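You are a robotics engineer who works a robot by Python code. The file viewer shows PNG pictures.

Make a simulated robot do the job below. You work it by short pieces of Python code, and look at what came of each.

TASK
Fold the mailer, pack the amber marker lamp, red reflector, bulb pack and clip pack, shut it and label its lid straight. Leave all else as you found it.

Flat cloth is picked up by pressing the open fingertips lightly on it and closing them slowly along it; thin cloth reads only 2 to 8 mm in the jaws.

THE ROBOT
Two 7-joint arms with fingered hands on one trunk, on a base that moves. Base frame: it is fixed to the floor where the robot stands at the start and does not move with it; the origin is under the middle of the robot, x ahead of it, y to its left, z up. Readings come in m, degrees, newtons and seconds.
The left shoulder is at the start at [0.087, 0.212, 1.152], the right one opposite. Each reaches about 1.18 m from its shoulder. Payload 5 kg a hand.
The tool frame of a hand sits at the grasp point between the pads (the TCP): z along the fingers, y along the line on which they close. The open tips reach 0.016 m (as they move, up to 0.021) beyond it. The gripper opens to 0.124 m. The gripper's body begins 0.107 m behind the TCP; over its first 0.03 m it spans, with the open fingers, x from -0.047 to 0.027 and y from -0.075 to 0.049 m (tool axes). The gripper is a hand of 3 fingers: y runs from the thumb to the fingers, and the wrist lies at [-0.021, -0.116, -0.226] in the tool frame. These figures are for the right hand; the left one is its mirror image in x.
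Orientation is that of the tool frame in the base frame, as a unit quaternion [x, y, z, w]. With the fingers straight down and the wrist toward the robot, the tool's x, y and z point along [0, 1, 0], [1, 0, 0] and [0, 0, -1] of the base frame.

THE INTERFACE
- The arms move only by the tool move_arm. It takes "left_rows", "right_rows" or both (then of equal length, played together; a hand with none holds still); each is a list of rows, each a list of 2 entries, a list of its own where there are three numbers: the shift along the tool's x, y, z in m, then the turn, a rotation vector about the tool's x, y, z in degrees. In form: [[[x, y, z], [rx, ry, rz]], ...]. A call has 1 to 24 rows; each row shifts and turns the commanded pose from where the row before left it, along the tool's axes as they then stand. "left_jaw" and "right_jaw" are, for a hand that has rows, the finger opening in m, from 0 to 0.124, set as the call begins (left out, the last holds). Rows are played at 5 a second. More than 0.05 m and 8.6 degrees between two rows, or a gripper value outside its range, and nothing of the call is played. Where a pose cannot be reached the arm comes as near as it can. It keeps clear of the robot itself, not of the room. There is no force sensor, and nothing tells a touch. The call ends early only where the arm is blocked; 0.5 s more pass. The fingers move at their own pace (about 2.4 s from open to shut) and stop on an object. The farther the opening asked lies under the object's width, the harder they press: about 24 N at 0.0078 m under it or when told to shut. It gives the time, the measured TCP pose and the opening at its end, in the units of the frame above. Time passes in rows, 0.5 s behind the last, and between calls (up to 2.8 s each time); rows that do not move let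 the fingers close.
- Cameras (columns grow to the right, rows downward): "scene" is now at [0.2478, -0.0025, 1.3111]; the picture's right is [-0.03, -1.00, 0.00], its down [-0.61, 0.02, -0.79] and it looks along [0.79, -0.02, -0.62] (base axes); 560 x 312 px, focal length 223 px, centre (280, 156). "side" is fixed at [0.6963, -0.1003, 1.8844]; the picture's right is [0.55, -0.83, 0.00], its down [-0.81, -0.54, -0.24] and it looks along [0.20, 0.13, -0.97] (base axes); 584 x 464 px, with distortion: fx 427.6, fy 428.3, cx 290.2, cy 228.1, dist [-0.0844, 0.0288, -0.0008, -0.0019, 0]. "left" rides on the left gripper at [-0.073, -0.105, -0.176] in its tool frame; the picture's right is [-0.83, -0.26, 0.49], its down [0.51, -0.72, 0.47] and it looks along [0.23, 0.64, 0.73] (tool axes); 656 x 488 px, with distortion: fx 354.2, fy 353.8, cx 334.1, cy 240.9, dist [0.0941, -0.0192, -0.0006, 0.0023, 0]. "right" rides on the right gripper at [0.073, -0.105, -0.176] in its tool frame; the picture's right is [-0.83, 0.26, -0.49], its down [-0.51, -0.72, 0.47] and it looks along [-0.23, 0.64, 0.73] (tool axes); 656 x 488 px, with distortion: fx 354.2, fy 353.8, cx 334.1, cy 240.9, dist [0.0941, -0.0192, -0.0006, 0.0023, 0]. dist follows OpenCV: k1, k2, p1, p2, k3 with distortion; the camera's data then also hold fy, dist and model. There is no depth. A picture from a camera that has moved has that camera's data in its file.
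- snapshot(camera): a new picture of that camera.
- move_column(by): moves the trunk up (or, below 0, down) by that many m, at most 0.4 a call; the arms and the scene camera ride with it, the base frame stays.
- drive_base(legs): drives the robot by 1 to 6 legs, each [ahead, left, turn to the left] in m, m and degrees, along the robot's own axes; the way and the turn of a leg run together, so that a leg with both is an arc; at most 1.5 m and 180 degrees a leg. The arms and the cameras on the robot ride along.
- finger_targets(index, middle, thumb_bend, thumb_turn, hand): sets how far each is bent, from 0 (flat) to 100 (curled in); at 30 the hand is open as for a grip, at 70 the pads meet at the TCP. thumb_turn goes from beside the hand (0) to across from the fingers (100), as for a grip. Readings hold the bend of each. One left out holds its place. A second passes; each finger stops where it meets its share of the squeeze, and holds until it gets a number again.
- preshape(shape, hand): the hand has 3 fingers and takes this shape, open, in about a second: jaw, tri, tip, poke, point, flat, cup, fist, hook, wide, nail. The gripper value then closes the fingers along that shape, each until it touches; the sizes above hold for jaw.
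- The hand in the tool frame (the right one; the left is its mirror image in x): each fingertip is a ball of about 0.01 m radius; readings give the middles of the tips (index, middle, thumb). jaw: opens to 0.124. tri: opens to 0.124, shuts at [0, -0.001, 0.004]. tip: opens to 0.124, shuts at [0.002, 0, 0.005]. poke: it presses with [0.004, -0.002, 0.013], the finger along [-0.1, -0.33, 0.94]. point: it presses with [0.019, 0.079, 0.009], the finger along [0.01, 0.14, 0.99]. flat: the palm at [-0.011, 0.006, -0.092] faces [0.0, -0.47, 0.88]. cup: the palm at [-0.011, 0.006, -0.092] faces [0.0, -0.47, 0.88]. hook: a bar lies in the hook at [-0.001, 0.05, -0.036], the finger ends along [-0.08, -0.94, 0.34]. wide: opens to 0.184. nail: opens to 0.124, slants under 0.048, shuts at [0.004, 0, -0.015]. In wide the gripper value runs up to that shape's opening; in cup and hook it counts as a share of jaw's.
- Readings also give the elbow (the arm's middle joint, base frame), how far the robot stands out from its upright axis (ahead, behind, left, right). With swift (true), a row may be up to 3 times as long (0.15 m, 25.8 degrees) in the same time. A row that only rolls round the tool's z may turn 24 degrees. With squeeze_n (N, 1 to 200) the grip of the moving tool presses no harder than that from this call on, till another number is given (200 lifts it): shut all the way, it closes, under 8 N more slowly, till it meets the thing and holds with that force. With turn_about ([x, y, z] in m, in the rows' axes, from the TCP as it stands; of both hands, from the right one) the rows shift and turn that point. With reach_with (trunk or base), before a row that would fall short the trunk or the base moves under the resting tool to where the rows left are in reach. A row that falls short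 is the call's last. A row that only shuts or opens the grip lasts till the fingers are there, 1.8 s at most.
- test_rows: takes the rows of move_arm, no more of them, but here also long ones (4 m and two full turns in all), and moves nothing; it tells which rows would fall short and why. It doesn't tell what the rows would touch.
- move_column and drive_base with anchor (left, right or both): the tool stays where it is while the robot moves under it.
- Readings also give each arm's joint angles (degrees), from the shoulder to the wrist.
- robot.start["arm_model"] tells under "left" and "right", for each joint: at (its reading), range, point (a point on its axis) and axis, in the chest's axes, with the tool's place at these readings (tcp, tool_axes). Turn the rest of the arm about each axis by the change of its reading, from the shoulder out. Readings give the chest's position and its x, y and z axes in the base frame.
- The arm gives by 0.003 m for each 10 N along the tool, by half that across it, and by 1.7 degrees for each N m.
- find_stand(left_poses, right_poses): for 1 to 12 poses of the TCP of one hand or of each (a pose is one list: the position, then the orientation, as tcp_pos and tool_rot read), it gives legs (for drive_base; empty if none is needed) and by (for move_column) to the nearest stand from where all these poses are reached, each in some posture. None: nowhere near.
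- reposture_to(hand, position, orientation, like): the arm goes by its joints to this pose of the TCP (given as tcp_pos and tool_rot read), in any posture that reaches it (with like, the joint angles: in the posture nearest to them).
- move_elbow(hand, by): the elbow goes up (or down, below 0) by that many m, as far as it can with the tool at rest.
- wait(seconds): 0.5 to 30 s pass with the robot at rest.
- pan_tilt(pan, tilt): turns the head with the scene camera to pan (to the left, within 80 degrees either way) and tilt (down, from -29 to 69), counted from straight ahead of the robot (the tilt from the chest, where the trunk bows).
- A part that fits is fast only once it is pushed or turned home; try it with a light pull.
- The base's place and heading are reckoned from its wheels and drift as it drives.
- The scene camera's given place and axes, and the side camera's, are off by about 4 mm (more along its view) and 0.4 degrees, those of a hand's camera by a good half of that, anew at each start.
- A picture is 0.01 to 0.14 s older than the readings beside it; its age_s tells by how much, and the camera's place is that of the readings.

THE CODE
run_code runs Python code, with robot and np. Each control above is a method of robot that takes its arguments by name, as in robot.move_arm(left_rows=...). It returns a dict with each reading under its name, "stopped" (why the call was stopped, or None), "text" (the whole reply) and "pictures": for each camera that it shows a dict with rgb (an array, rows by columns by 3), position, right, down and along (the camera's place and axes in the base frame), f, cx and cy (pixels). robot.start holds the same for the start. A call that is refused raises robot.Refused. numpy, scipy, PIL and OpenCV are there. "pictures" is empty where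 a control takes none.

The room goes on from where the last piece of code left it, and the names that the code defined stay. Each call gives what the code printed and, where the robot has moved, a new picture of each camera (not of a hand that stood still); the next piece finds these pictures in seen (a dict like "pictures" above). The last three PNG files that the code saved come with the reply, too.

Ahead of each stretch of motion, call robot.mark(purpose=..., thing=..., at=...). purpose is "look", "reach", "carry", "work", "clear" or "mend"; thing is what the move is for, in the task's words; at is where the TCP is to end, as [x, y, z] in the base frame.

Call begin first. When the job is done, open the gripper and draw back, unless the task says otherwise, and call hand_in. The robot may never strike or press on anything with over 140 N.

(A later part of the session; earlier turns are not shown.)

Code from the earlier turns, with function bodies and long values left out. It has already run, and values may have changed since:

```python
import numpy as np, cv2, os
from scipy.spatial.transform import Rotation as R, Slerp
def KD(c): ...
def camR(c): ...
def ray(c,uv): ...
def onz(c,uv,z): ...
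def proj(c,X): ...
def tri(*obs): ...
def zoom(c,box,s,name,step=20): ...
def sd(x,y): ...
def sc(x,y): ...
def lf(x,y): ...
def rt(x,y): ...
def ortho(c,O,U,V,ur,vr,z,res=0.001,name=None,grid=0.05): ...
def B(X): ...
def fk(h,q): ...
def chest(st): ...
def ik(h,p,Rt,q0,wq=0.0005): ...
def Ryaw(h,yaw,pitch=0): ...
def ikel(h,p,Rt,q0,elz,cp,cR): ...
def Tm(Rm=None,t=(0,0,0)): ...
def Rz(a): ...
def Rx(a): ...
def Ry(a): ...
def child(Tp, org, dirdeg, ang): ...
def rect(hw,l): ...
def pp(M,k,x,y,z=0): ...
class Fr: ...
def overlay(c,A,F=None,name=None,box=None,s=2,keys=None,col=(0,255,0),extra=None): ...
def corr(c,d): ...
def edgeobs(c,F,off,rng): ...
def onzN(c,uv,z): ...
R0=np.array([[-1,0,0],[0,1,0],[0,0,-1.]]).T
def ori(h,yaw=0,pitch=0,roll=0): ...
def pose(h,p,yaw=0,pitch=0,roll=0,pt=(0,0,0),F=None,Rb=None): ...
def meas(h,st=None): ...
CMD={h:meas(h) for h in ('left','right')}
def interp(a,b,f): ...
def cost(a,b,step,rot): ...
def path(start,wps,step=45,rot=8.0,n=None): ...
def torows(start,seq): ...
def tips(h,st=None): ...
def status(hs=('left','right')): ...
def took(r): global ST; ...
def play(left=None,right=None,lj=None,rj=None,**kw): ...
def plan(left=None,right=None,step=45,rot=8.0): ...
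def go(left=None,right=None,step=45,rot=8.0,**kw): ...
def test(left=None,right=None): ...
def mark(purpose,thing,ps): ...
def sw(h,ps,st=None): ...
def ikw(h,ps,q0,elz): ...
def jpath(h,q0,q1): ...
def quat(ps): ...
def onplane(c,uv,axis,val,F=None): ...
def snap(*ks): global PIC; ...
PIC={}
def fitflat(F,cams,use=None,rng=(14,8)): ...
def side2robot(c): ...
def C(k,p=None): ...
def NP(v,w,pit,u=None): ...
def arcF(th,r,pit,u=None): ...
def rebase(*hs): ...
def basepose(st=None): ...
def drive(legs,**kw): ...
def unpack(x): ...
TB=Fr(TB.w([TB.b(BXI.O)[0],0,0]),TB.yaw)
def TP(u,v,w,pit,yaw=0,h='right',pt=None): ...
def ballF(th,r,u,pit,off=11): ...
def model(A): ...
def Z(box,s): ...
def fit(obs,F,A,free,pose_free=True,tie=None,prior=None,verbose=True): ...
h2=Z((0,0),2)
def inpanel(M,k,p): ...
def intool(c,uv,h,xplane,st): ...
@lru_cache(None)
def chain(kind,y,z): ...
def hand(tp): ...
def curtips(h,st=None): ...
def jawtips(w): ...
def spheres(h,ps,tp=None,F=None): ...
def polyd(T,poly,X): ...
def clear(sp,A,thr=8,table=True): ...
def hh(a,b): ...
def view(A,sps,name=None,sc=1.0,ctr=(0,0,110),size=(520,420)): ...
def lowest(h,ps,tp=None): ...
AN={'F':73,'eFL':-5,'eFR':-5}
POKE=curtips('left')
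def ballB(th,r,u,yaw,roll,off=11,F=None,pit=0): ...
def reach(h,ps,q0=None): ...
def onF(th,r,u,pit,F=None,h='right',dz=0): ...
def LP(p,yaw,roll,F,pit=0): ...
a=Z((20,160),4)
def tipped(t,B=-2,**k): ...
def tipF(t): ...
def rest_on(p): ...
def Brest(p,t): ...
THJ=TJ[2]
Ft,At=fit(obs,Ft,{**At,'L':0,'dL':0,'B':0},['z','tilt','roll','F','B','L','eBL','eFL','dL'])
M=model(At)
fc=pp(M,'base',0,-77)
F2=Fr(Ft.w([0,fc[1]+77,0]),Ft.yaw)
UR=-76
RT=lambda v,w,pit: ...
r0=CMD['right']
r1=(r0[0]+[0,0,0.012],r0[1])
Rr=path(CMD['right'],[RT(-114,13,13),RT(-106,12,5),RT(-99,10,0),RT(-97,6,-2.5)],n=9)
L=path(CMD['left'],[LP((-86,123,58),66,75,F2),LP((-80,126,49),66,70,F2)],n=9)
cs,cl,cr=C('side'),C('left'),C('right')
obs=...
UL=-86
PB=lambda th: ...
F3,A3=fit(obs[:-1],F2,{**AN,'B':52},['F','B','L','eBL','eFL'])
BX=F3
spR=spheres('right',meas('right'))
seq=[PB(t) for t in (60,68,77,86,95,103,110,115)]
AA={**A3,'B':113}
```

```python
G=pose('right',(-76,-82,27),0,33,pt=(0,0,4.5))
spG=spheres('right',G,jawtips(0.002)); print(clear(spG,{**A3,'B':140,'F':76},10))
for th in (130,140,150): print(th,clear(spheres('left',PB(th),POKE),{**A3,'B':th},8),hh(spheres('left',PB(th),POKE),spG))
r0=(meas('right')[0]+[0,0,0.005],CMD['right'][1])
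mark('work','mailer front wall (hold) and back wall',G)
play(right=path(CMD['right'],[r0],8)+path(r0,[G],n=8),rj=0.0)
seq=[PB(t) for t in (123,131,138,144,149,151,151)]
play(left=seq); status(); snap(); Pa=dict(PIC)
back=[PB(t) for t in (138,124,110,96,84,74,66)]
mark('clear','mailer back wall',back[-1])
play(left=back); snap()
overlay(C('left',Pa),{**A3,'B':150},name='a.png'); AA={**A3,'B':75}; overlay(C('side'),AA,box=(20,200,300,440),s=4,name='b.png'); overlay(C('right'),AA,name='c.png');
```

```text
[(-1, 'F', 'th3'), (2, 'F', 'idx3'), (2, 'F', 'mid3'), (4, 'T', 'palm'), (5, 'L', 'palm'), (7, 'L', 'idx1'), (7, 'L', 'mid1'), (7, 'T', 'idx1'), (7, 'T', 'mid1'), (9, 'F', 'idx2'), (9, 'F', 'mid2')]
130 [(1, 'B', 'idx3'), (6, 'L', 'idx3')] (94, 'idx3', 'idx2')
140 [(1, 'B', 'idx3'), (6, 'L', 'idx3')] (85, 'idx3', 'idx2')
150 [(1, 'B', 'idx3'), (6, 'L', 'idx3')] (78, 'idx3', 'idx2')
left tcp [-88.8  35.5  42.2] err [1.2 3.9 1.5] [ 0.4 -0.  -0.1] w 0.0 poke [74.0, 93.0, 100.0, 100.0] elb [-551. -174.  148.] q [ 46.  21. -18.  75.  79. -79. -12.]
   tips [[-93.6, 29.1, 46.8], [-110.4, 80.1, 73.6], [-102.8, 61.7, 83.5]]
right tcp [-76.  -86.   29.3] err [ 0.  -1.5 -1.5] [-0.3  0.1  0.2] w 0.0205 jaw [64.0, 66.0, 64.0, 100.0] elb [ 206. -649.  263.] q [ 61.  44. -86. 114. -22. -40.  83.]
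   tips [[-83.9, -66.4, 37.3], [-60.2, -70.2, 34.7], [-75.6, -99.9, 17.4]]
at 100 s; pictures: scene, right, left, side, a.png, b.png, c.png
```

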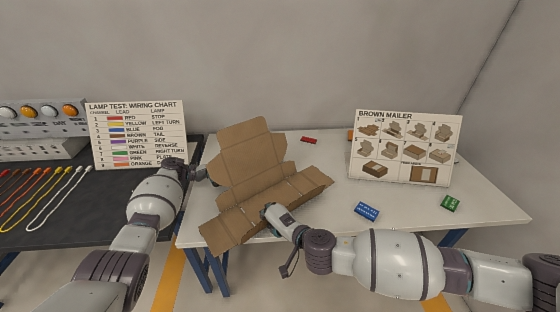

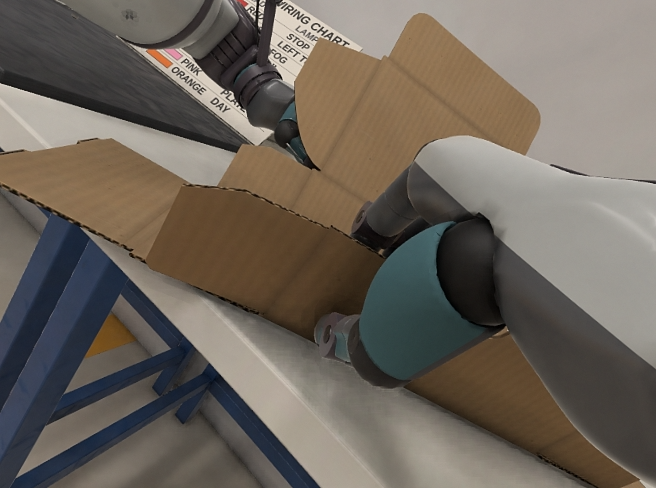

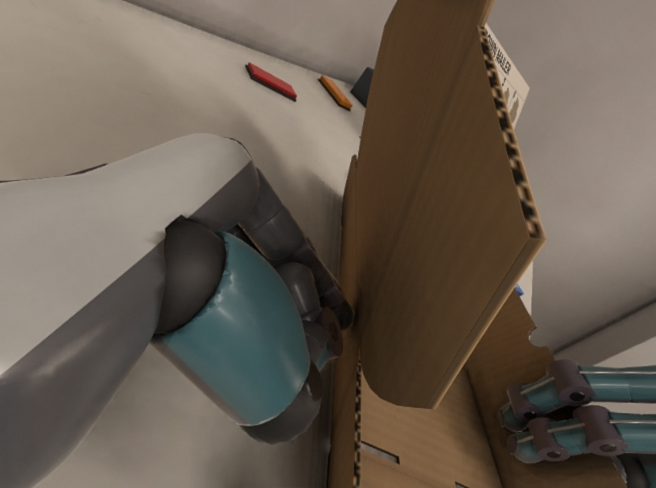

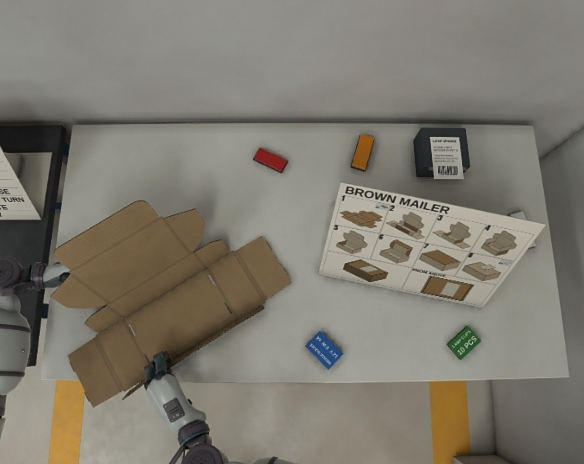

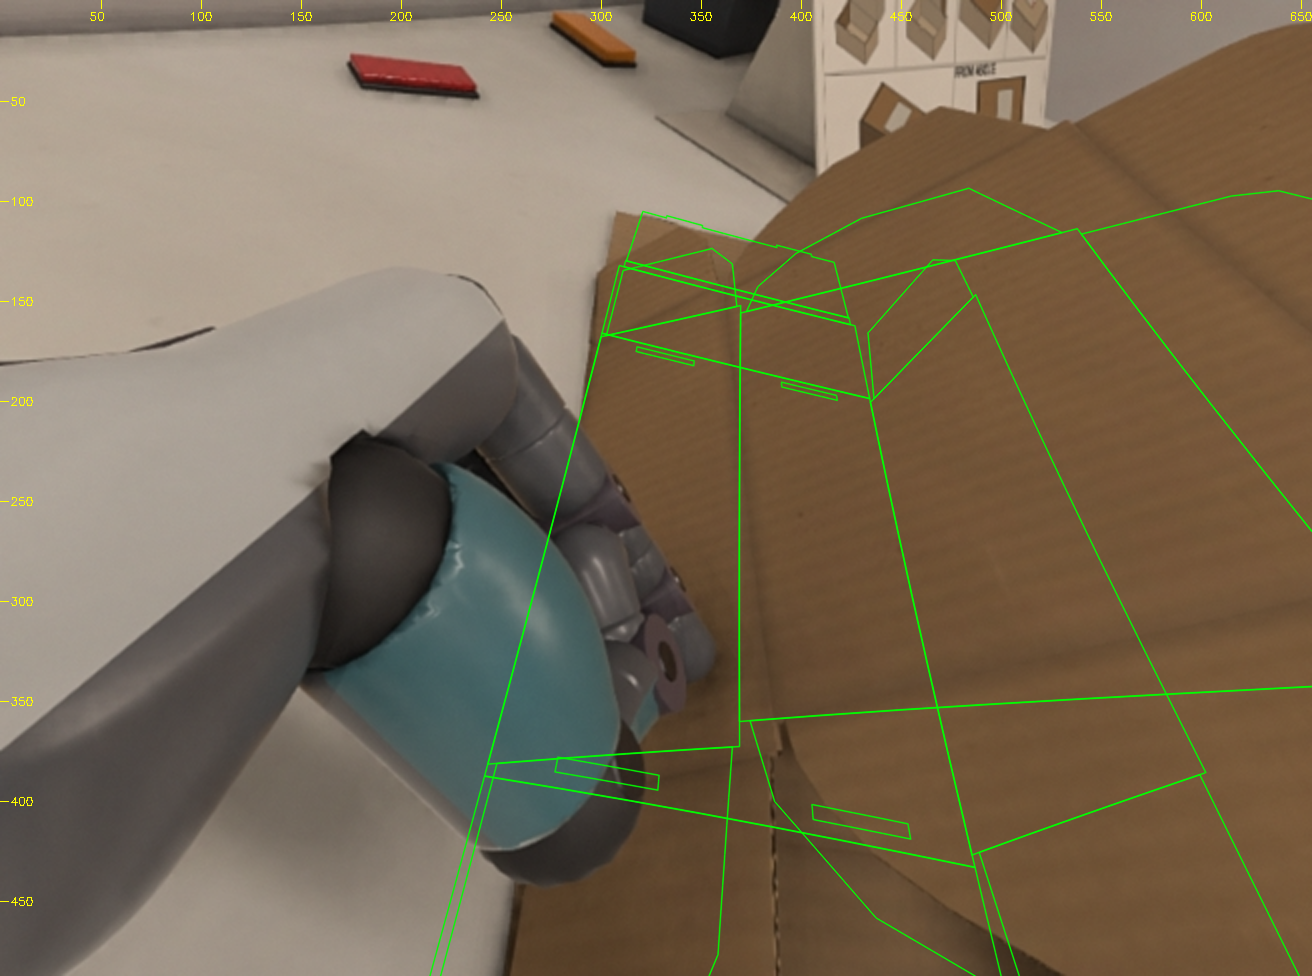

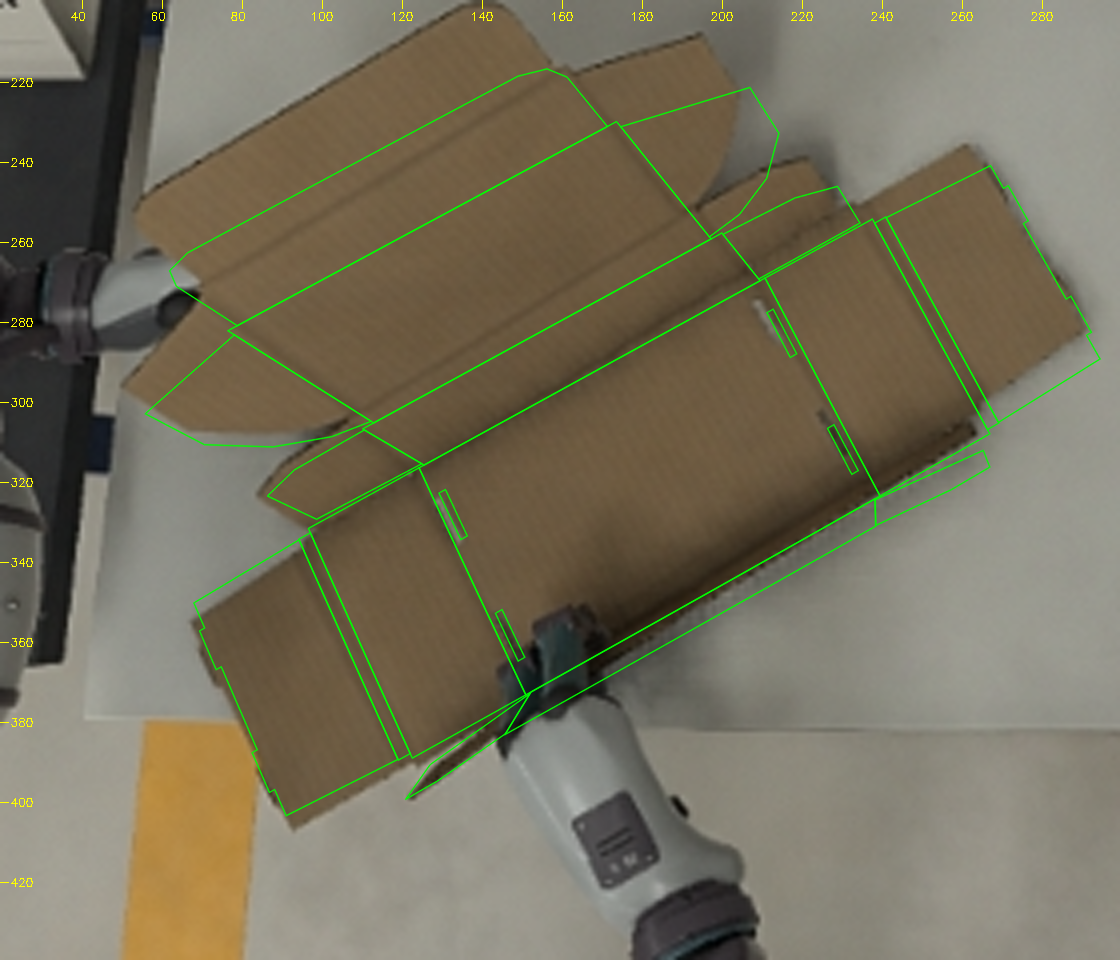

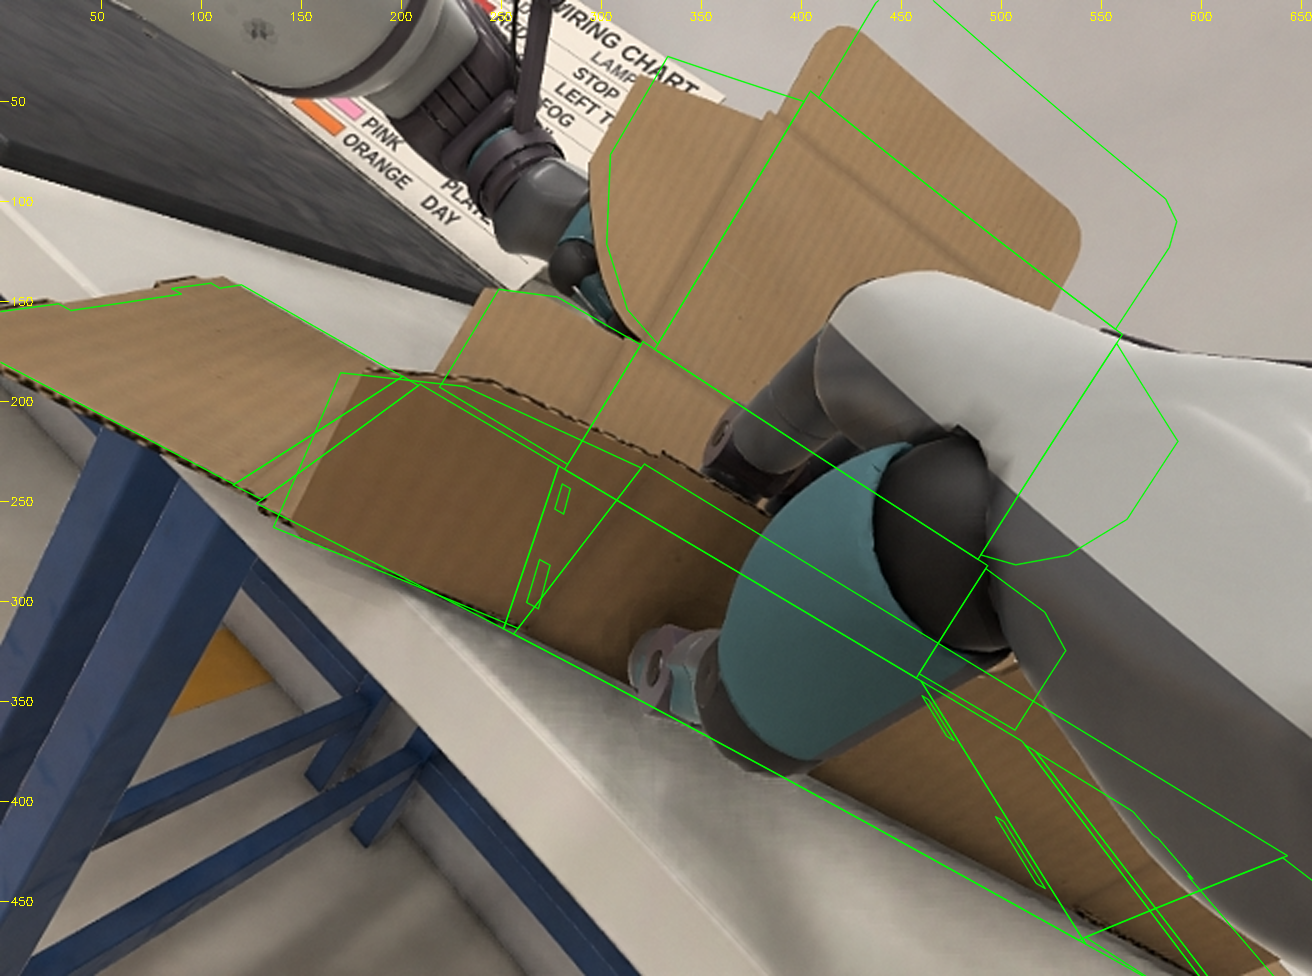

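```python
cs,cl,cr=C('side'),C('left'),C('right'); a=Z((20,200),4)
obs=[(cs,a(120,386),'dL',(119,66.7)),(cs,a(701,33),'dR',(-119,66.7)),(cs,a(969,143),'iR',(-70.5,73.7)),(cs,a(1085,334),'iR',(70.5,73.7)),(cs,a(294,830),'iL',(-70.5,73.7)),(cs,a(191,622),'iL',(70.5,73.7)),(cs,a(409,796),'eFL',(-59,72)),(cs,a(450,518),'base',(-114,41)),(cs,a(257,493),'eBL',(59,72)),(cs,a(807,156),'eBR',(-59,72)),
(cr,h2(637,75),'dL',(119,66.7)),(cr,h2(768,112),'L',(-110.3,148.8)),(cr,h2(484,290),'eBL',(59,72)),(cr,h2(366,371),'eFL',(-59,72)),(cr,h2(662,455),'F',(117.5,76)),(cr,h2(222,277),'iL',(70.5,73.7)),(cl,(381,453),'base',(-114,41))]
F4,A4=fit(obs,BX,{**A3,'B':68,'F':85},['F','B','L','eBL','eFL','dL']); BX=F4
print(inpanel(model(A4),'B',tips('left')[0])); status()
cla=C('left',Pa)
o2=[(cla,h2(617,212),'iR',(-70.5,73.7)),(cla,h2(940,107),'dR',(-119,66.7)),(cla,h2(1070,122),'L',(110.3,148.8)),(cla,h2(777,755),'B',(-117.5,76.5)),(cla,h2(600,270),'oR',(-77,76.5))]
fit(o2,BX,{**A4,'B':145},['B','L']); print(TB.b(BX.O),BX.yaw-TB.yaw)
```

```text
dpose [-1.3  3.8  3.1] {'F': 83.3, 'B': 61.4, 'L': 5.4, 'eBL': -0.3, 'eFL': -6.9, 'dL': 1.4} res [0.8 0.2 0.4 1.1 0.8 0.7 0.5 0.5 0.1 0.1 0.3 0.3 0.4 0.6 0.9 1.8 1.8]
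[-80.2515  69.2847  -6.5408]
left tcp [-82.9 120.3  53.3] err [-0.1  0.1 -1.8] [ 0.3 -0.  -0.2] w 0.0 poke [71.0, 93.0, 100.0, 100.0] elb [-482. -102.  204.] q [ 58.  16. -11.  42.  92. -86. -20.]
   tips [[-80.3, 115.9, 56.7], [-109.0, 171.9, 63.0], [-102.8, 158.9, 79.9]]
right tcp [-80.5 -84.5  30.6] err [-1.2 -0.3 -0.2] [-0.2 -0.   0.1] w 0.0141 jaw [66.0, 68.0, 65.0, 100.0] elb [ 172. -661.  263.] q [ 61.  44. -86. 114. -22. -40.  83.]
   tips [[-88.5, -67.5, 35.9], [-63.8, -71.1, 34.9], [-80.2, -91.4, 23.8]]
dpose [-5.3 -9.7  1.6] {'B': 137.2, 'L': 1.1} res [0.1 0.8 0.8 0.  0.3]
[-12.5285 149.2253   0.    ] 32.538108574847236
at 100 s; pictures: none, as the robot has not moved
```

```python
UL=-82
play(left=[PB(60),PB(54)]); snap('right','side','left')
for B_,n in ((55,'a.png'),): overlay(C('right'),{**A4,'B':B_,'L':0},name=n,box=(200,0,600,260),s=3)
overlay(C('side'),{**A4,'B':55,'L':0},box=(20,170,300,410),s=4,name='b.png');
```

```text
at 101 s; pictures: scene, right, left, side, a.png, b.png
```

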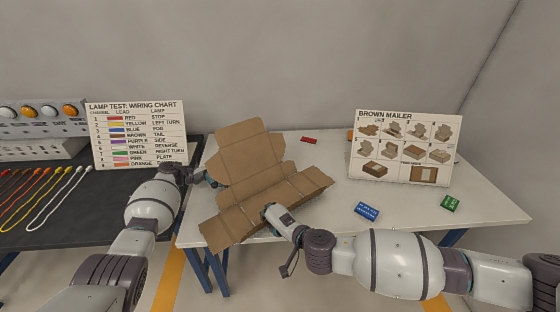

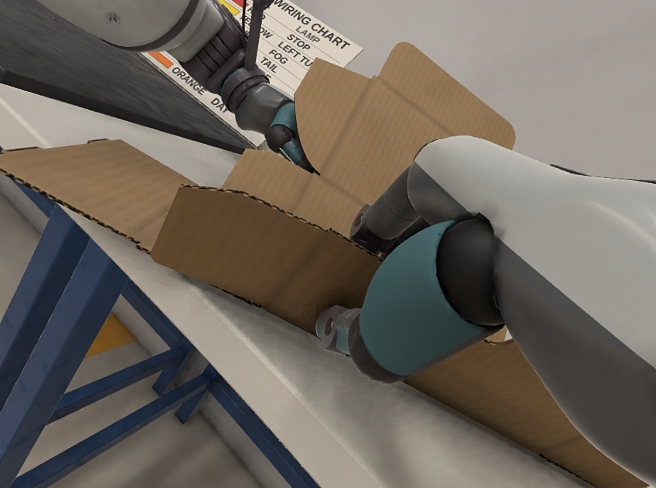

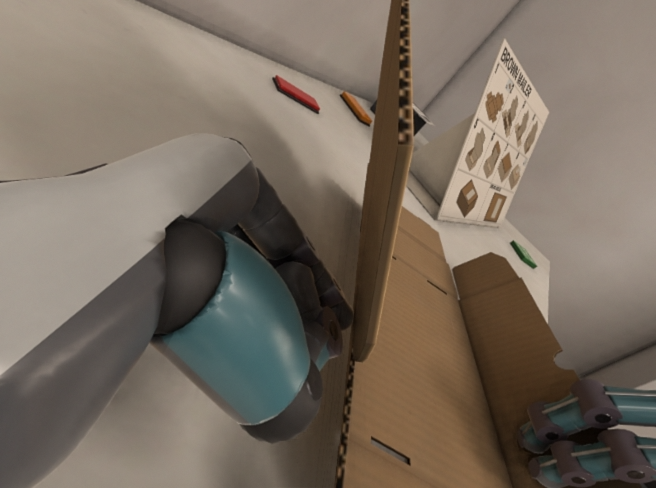

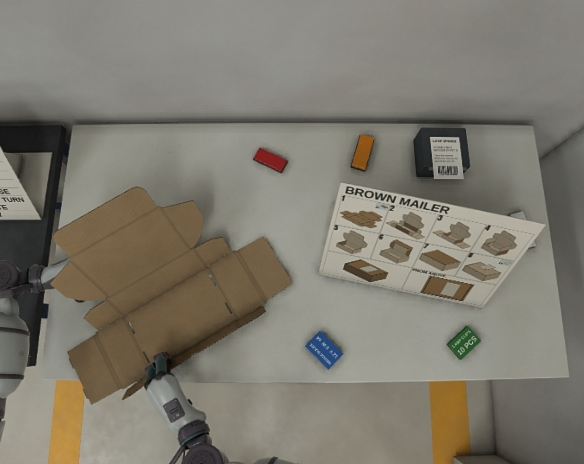

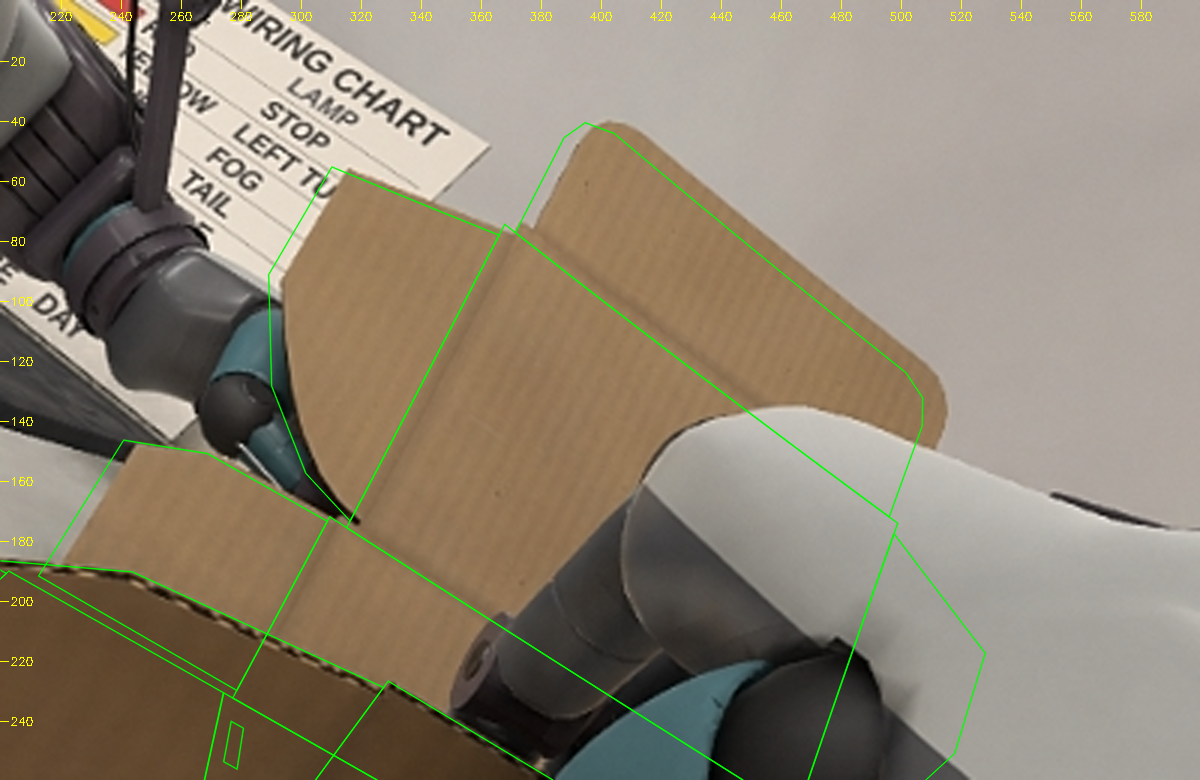

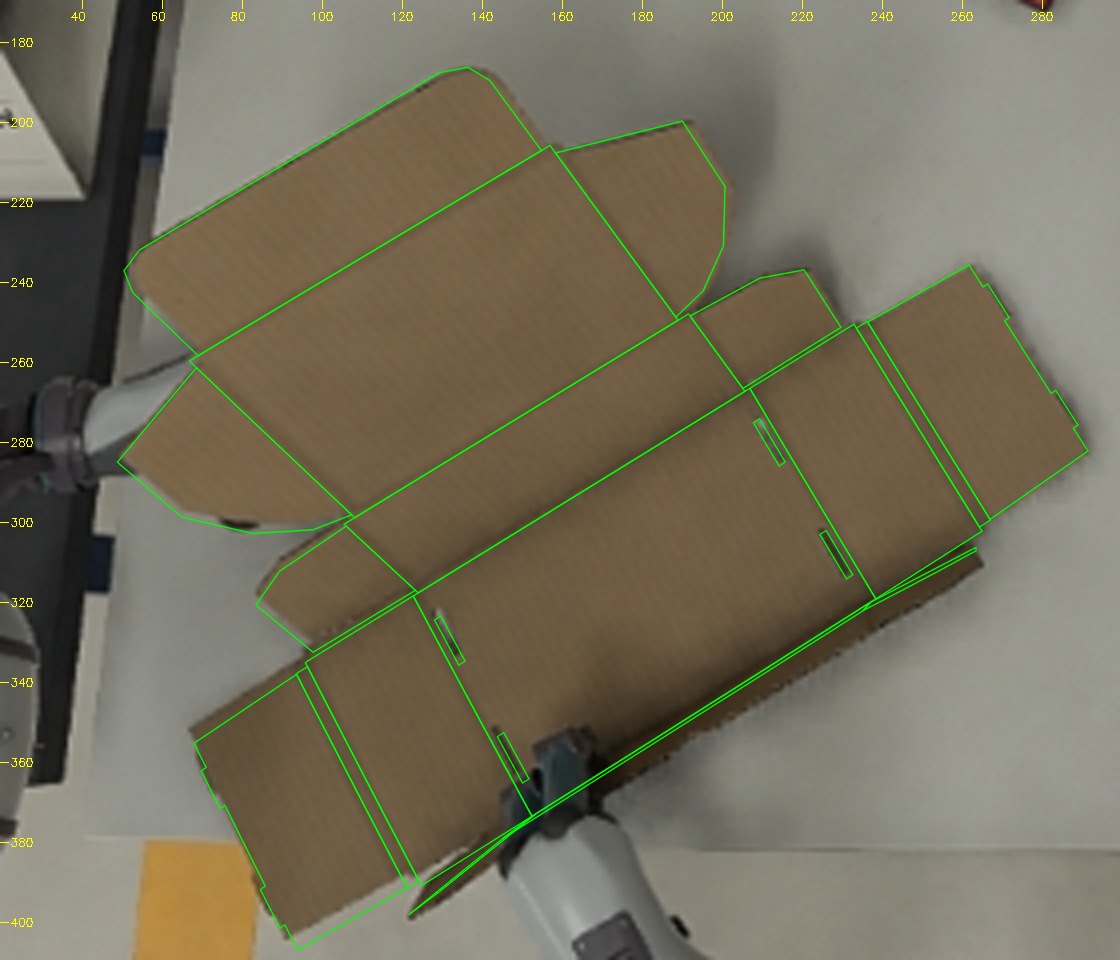

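```python
snap('scene','side','left','right')
from PIL import Image
for n in ['scene','side','left','right']:
    print(n, PIC[n]['rgb'].shape)
def up(n,s=2):
    im=Image.fromarray(PIC[n]['rgb']); im=im.resize((im.width*s,im.height*s),Image.LANCZOS); im.save(f'/tmp/{n}_up.png'); 
up('scene',3);up('side',2);up('left',2)
status()
print(A4)
```

```text
scene (312, 560, 3)
side (464, 584, 3)
left (488, 656, 3)
right (488, 656, 3)
left tcp [-84.8 131.4  44.7] err [ 1.7  0.4 -1.9] [ 0.4  0.3 -0.1] w 0.0 poke [71.0, 93.0, 100.0, 100.0] elb [-488. -105.  198.] q [ 57.  16.  -9.  41.  93. -84. -19.]
   tips [[-81.9, 127.3, 48.3], [-114.5, 181.4, 52.8], [-107.6, 169.3, 70.1]]
right tcp [-80.3 -84.4  30.5] err [-1.  -0.2 -0.3] [-0.3 -0.1  0.3] w 0.0099 jaw [70.0, 69.0, 68.0, 100.0] elb [ 172. -661.  263.] q [ 61.  44. -86. 114. -22. -40.  83.]
   tips [[-87.9, -72.7, 34.5], [-63.3, -72.9, 33.2], [-81.2, -89.5, 25.3]]
{'F': np.float64(83.33555334964511), 'eFL': np.float64(-6.868478871248377), 'eFR': -5, 'B': np.float64(61.426498268509874), 'L': np.float64(5.354057467435542), 'eBL': np.float64(-0.25489742264279613), 'dL': np.float64(1.4302879327337705)}
at 101 s; pictures: scene_up.png, side_up.png, left_up.png
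```

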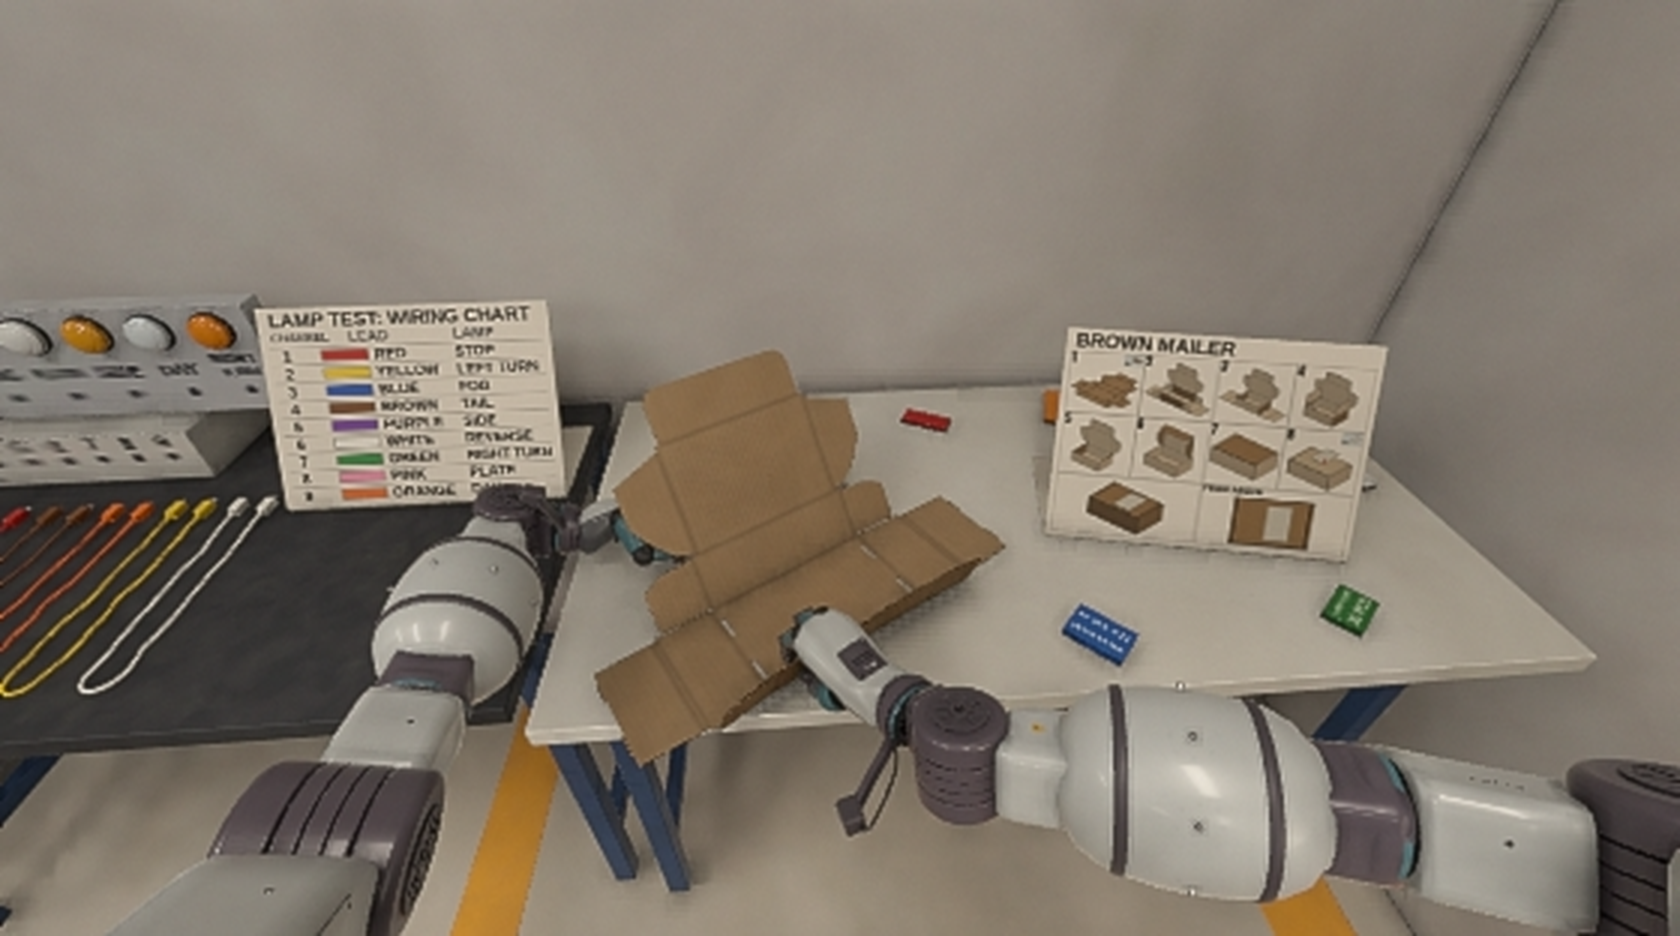

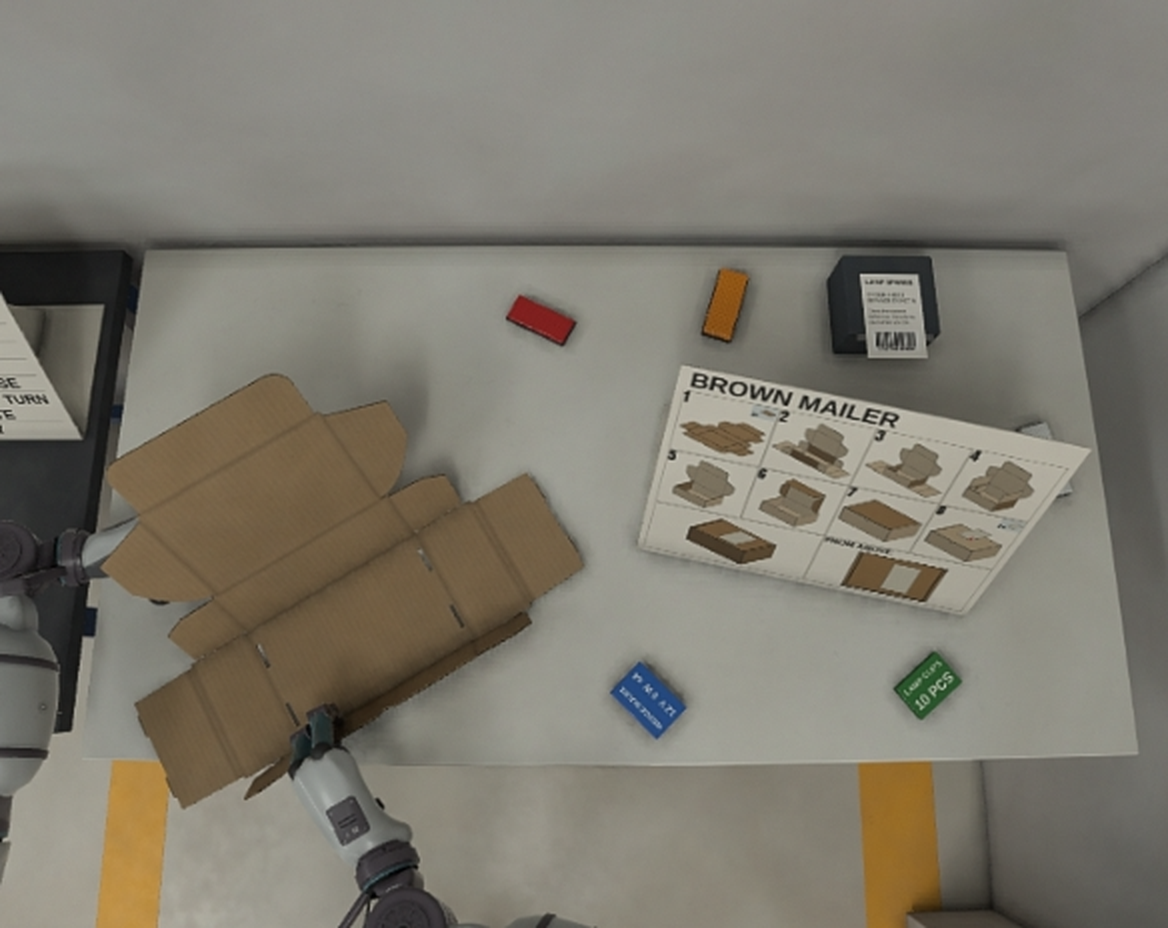

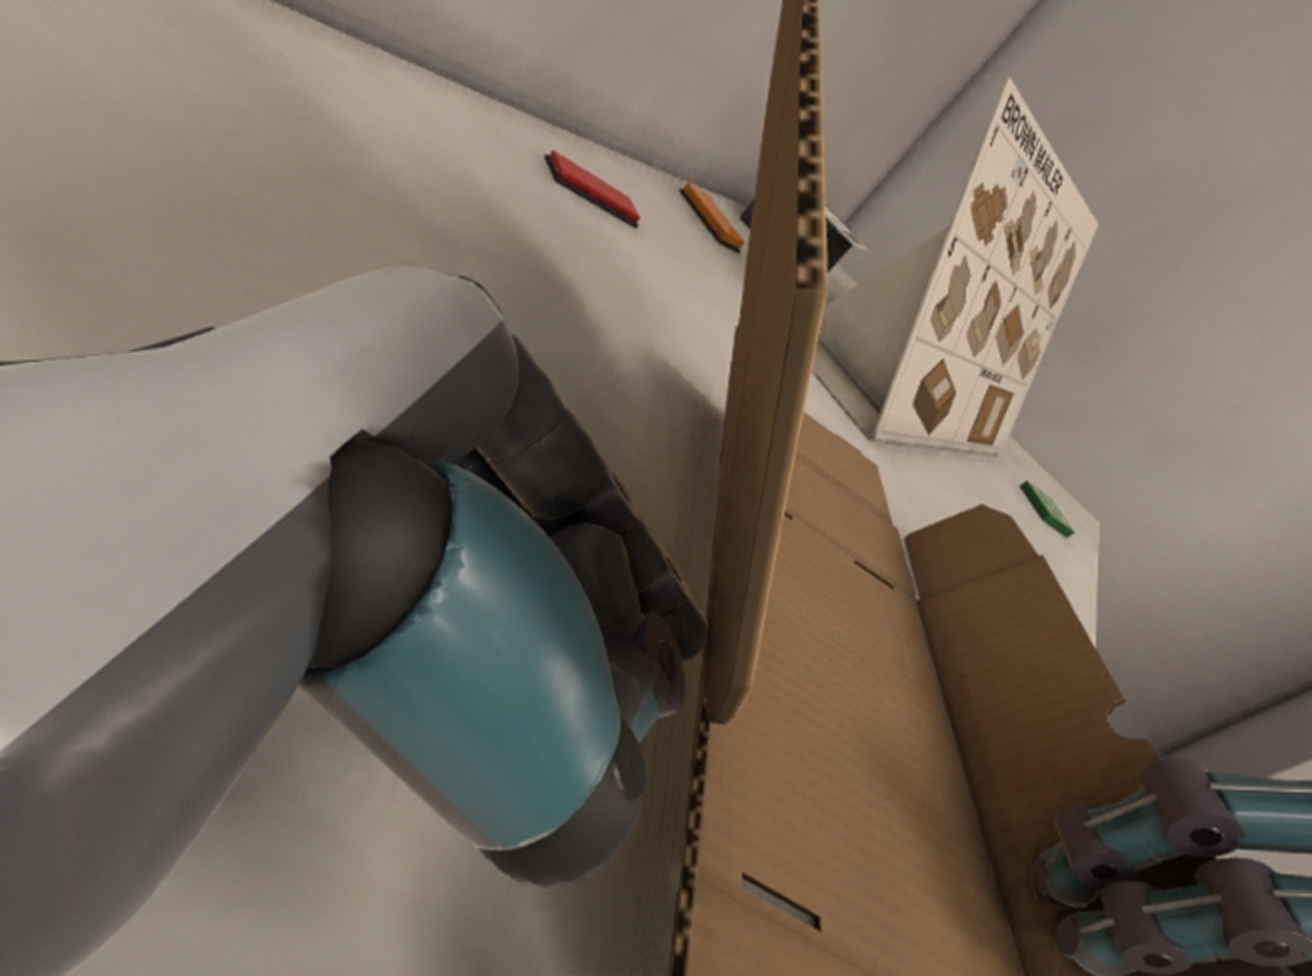

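```python
def ballB2(th):
    r=np.interp(th,[52,90,145,175],[69,66,64,64]); yaw=np.interp(th,[52,145],[64,70]); rl=np.interp(th,[52,90,115,145,175],[70,64,56,45,34])
    return ballB(th,r,np.interp(th,[52,115,160],[-82,-82,-70]),yaw,rl,F=BX)
def Ffree(B,F0=73):
    # front wall pushed open by the lid
    for F in np.arange(F0,0,-1.):
        v,w=-77-76*np.cos(np.radians(F)),76*np.sin(np.radians(F))
        if np.degrees(np.arctan2(w+2,77-v))<=180-B: return F
    return 0
for th in (90,125,140,150,160,168,174):
    ps=ballB2(th); A=dict(B=th,F=Ffree(th))
    print(th,A,clear(spheres('left',ps,POKE),A,10),reach('left',ps),round(sw('left',ps),3))
print('R now',BX.b(CMD['right'][0]), np.degrees(R.from_matrix(BX.R.T@CMD['right'][1]@R0.T).as_rotvec()))
for B in (115,125,130):
  for p,pit,w in (((-80,-84,30),33,0.03),((-78,-96,70),38,0.04),((-70,-115,92),42,0.04),((-40,-160,110),42,0.05),((20,-225,130),35,0.08)):
    ps=pose('right',p,0,pit); A=dict(B=B,F=75)
    print(B,p,clear(spheres('right',ps,jawtips(w)),A,25),round(sw('right',ps),3))
for B in (140,150,160,170):
    ps=pose('right',(20,-225,130),0,35);A=dict(B=B,F=Ffree(B)); print(B,clear(spheres('right',ps,jawtips(0.095)),A,40),reach('right',ps))
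for k in ('G1','G2','G3','RT'):
    g=globals()[k]
    try: print(k,BX.b(g[0]).round(0),np.degrees(R.from_matrix(BX.R.T@g[1]@R0.T).as_rotvec()).round(0))
    except Exception as e: print(k,type(g))
```

```text
90 {'B': 90, 'F': np.float64(73.0)} [(1, 'B', 'idx3'), (5, 'L', 'idx3')] (array([ 51.,  18., -11.,  57.,  90., -83., -12.]), 0, 0, array([-381., -239.,  167.])) 0.841
125 {'B': 125, 'F': np.float64(73.0)} [(1, 'B', 'idx3'), (6, 'L', 'idx3')] (array([ 46.,  20., -14.,  71.,  82., -80.,  -9.]), 0, 0, array([-394., -268.,  148.])) 0.79
140 {'B': 140, 'F': np.float64(73.0)} [(1, 'B', 'idx3'), (6, 'L', 'idx3')] (array([ 45.,  20., -16.,  75.,  78., -78.,  -9.]), 0, 0, array([-396., -277.,  143.])) 0.773
150 {'B': 150, 'F': np.float64(73.0)} [(1, 'B', 'idx3'), (6, 'L', 'idx3')] (array([ 44.,  20., -17.,  78.,  75., -77.,  -9.]), 0, 0, array([-396., -282.,  139.])) 0.761
160 {'B': 160, 'F': np.float64(61.0)} [(1, 'B', 'idx3'), (6, 'L', 'idx3')] (array([ 43.,  20., -18.,  80.,  72., -76.,  -8.]), 0, 0, array([-396., -289.,  135.])) 0.751
168 {'B': 168, 'F': np.float64(35.0)} [(1, 'B', 'idx3'), (6, 'L', 'idx3')] (array([ 42.,  20., -19.,  82.,  69., -75.,  -8.]), 0, 0, array([-397., -294.,  132.])) 0.743
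174 {'B': 174, 'F': np.float64(16.0)} [(1, 'B', 'idx3'), (6, 'L', 'idx3'), (7, 'base', 'idx3'), (9, 'table', 'idx3')] (array([ 42.,  20., -19.,  83.,  67., -74.,  -8.]), 0, 0, array([-397., -298.,  130.])) 0.738
R now [-79.2576 -84.171   30.774 ] [32.9921 -0.8802 -2.9715]
115 (-80, -84, 30) [(5, 'table', 'th3'), (9, 'table', 'th2'), (12, 'F', 'th3'), (16, 'F', 'idx3'), (16, 'F', 'mid3'), (20, 'base', 'th3'), (23, 'F', 'idx1'), (23, 'F', 'idx2'), (23, 'F', 'mid1'), (23, 'F', 'mid2')] 0.562
115 (-78, -96, 70) [(15, 'F', 'th3'), (19, 'F', 'idx3'), (19, 'F', 'mid3')] 0.535
115 (-70, -115, 92) [] 0.516
115 (-40, -160, 110) [] 0.487
115 (20, -225, 130) [] 0.458
125 (-80, -84, 30) [(5, 'table', 'th3'), (9, 'table', 'th2'), (12, 'F', 'th3'), (16, 'F', 'idx3'), (16, 'F', 'mid3'), (20, 'base', 'th3'), (23, 'F', 'idx1'), (23, 'F', 'idx2'), (23, 'F', 'mid1'), (23, 'F', 'mid2')] 0.562
125 (-78, -96, 70) [(15, 'F', 'th3'), (19, 'F', 'idx3'), (19, 'F', 'mid3')] 0.535
125 (-70, -115, 92) [] 0.516
125 (-40, -160, 110) [] 0.487
125 (20, -225, 130) [] 0.458
130 (-80, -84, 30) [(5, 'table', 'th3'), (9, 'table', 'th2'), (12, 'F', 'th3'), (16, 'F', 'idx3'), (16, 'F', 'mid3'), (20, 'base', 'th3'), (23, 'F', 'idx1'), (23, 'F', 'idx2'), (23, 'F', 'mid1'), (23, 'F', 'mid2')] 0.562
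130 (-78, -96, 70) [(15, 'F', 'th3'), (19, 'F', 'idx3'), (19, 'F', 'mid3'), (21, 'L', 'idx1'), (21, 'L', 'idx2'), (21, 'L', 'mid1'), (21, 'L', 'mid2'), (25, 'T', 'idx1'), (25, 'T', 'mid1')] 0.535
130 (-70, -115, 92) [(24, 'T', 'idx1'), (24, 'T', 'mid1'), (25, 'T', 'idx2'), (25, 'T', 'mid2')] 0.516
130 (-40, -160, 110) [] 0.487
130 (20, -225, 130) [] 0.458
140 [(22, 'T', 'idx2'), (22, 'T', 'mid2'), (23, 'T', 'idx3'), (23, 'T', 'mid3')] (array([ 61.,  70., -82., 130., -24., -26.,  89.]), 0, 0, array([ 612., -444.,  386.]))
150 [(3, 'T', 'idx3'), (3, 'T', 'mid3'), (21, 'T', 'idx2'), (21, 'T', 'mid2')] (array([ 61.,  70., -82., 130., -24., -26.,  89.]), 0, 0, array([ 612., -444.,  386.]))
160 [] (array([ 61.,  70., -82., 130., -24., -26.,  89.]), 0, 0, array([ 612., -444.,  386.]))
170 [] (array([ 61.,  70., -82., 130., -24., -26.,  89.]), 0, 0, array([ 612., -444.,  386.]))
G1 [ -63. -109.  173.] [52.  2.  5.]
G2 [ -62. -113.   48.] [40.  2.  5.]
G3 [ -61. -114.   36.] [42.  2.  5.]
RT <class 'function'>
@lru_cache(None)
at 101 s; pictures: none, as the robot has not moved
```

```python
mark('work','back wall of the mailer',ballB2(173))
play(left=[ballB2(t) for t in np.linspace(54,122,9)[1:]])
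RP=pose('right',(15,-272,135),0,32)
r0=CMD['right']
Rs=[r0,r0]+path(r0,[pose('right',(-78,-96,70),0,38),pose('right',(-70,-118,94),0,41),pose('right',(-40,-180,115),0,39),RP],step=42)
n=len(Rs); print(n)
Ls=[ballB2(t) for t in np.r_[np.linspace(122,127,n-2),131,136,141,146,151,156,160]]
Rs=Rs+[RP]*(len(Ls)-n)
play(left=Ls,right=Rs,rj=0.09)
status()
e=np.linalg.norm(meas('left')[0]-CMD['left'][0])*1000; print('err',e)
snap('side','scene','left')
A=dict(B=160,F=60)
overlay(C('side'),A,name='a.png',box=(0,160,360,464),s=3)
overlay(C('scene'),A,name='b.png',box=(150,110,400,312),s=4)
```

```text
9
left tcp [-73.6  26.7  31.3] err [ 0.4  1.  -1.6] [ 0.5  0.3 -0.1] w 0.0 poke [71.0, 93.0, 100.0, 100.0] elb [-568. -155.  140.] q [ 44.  22. -21.  80.  73. -74.  -8.]
   tips [[-71.1, 21.0, 31.4], [-93.8, 68.2, 67.5], [-85.9, 49.0, 75.4]]
right tcp [  14.7 -270.6  139.5] err [-0.3  1.4  4.5] [ 0.2 -0.   0.1] w 0.0902 jaw [41.0, 41.0, 41.0, 99.0] elb [ 207. -871.  417.] q [ 62.  76. -84. 134. -21. -26.  86.]
   tips [[5.9, -220.7, 164.7], [30.1, -221.4, 165.1], [15.0, -316.0, 105.7]]
err 1.8932629142512243
at 108 s; pictures: scene, right, left, side, a.png, b.png
```

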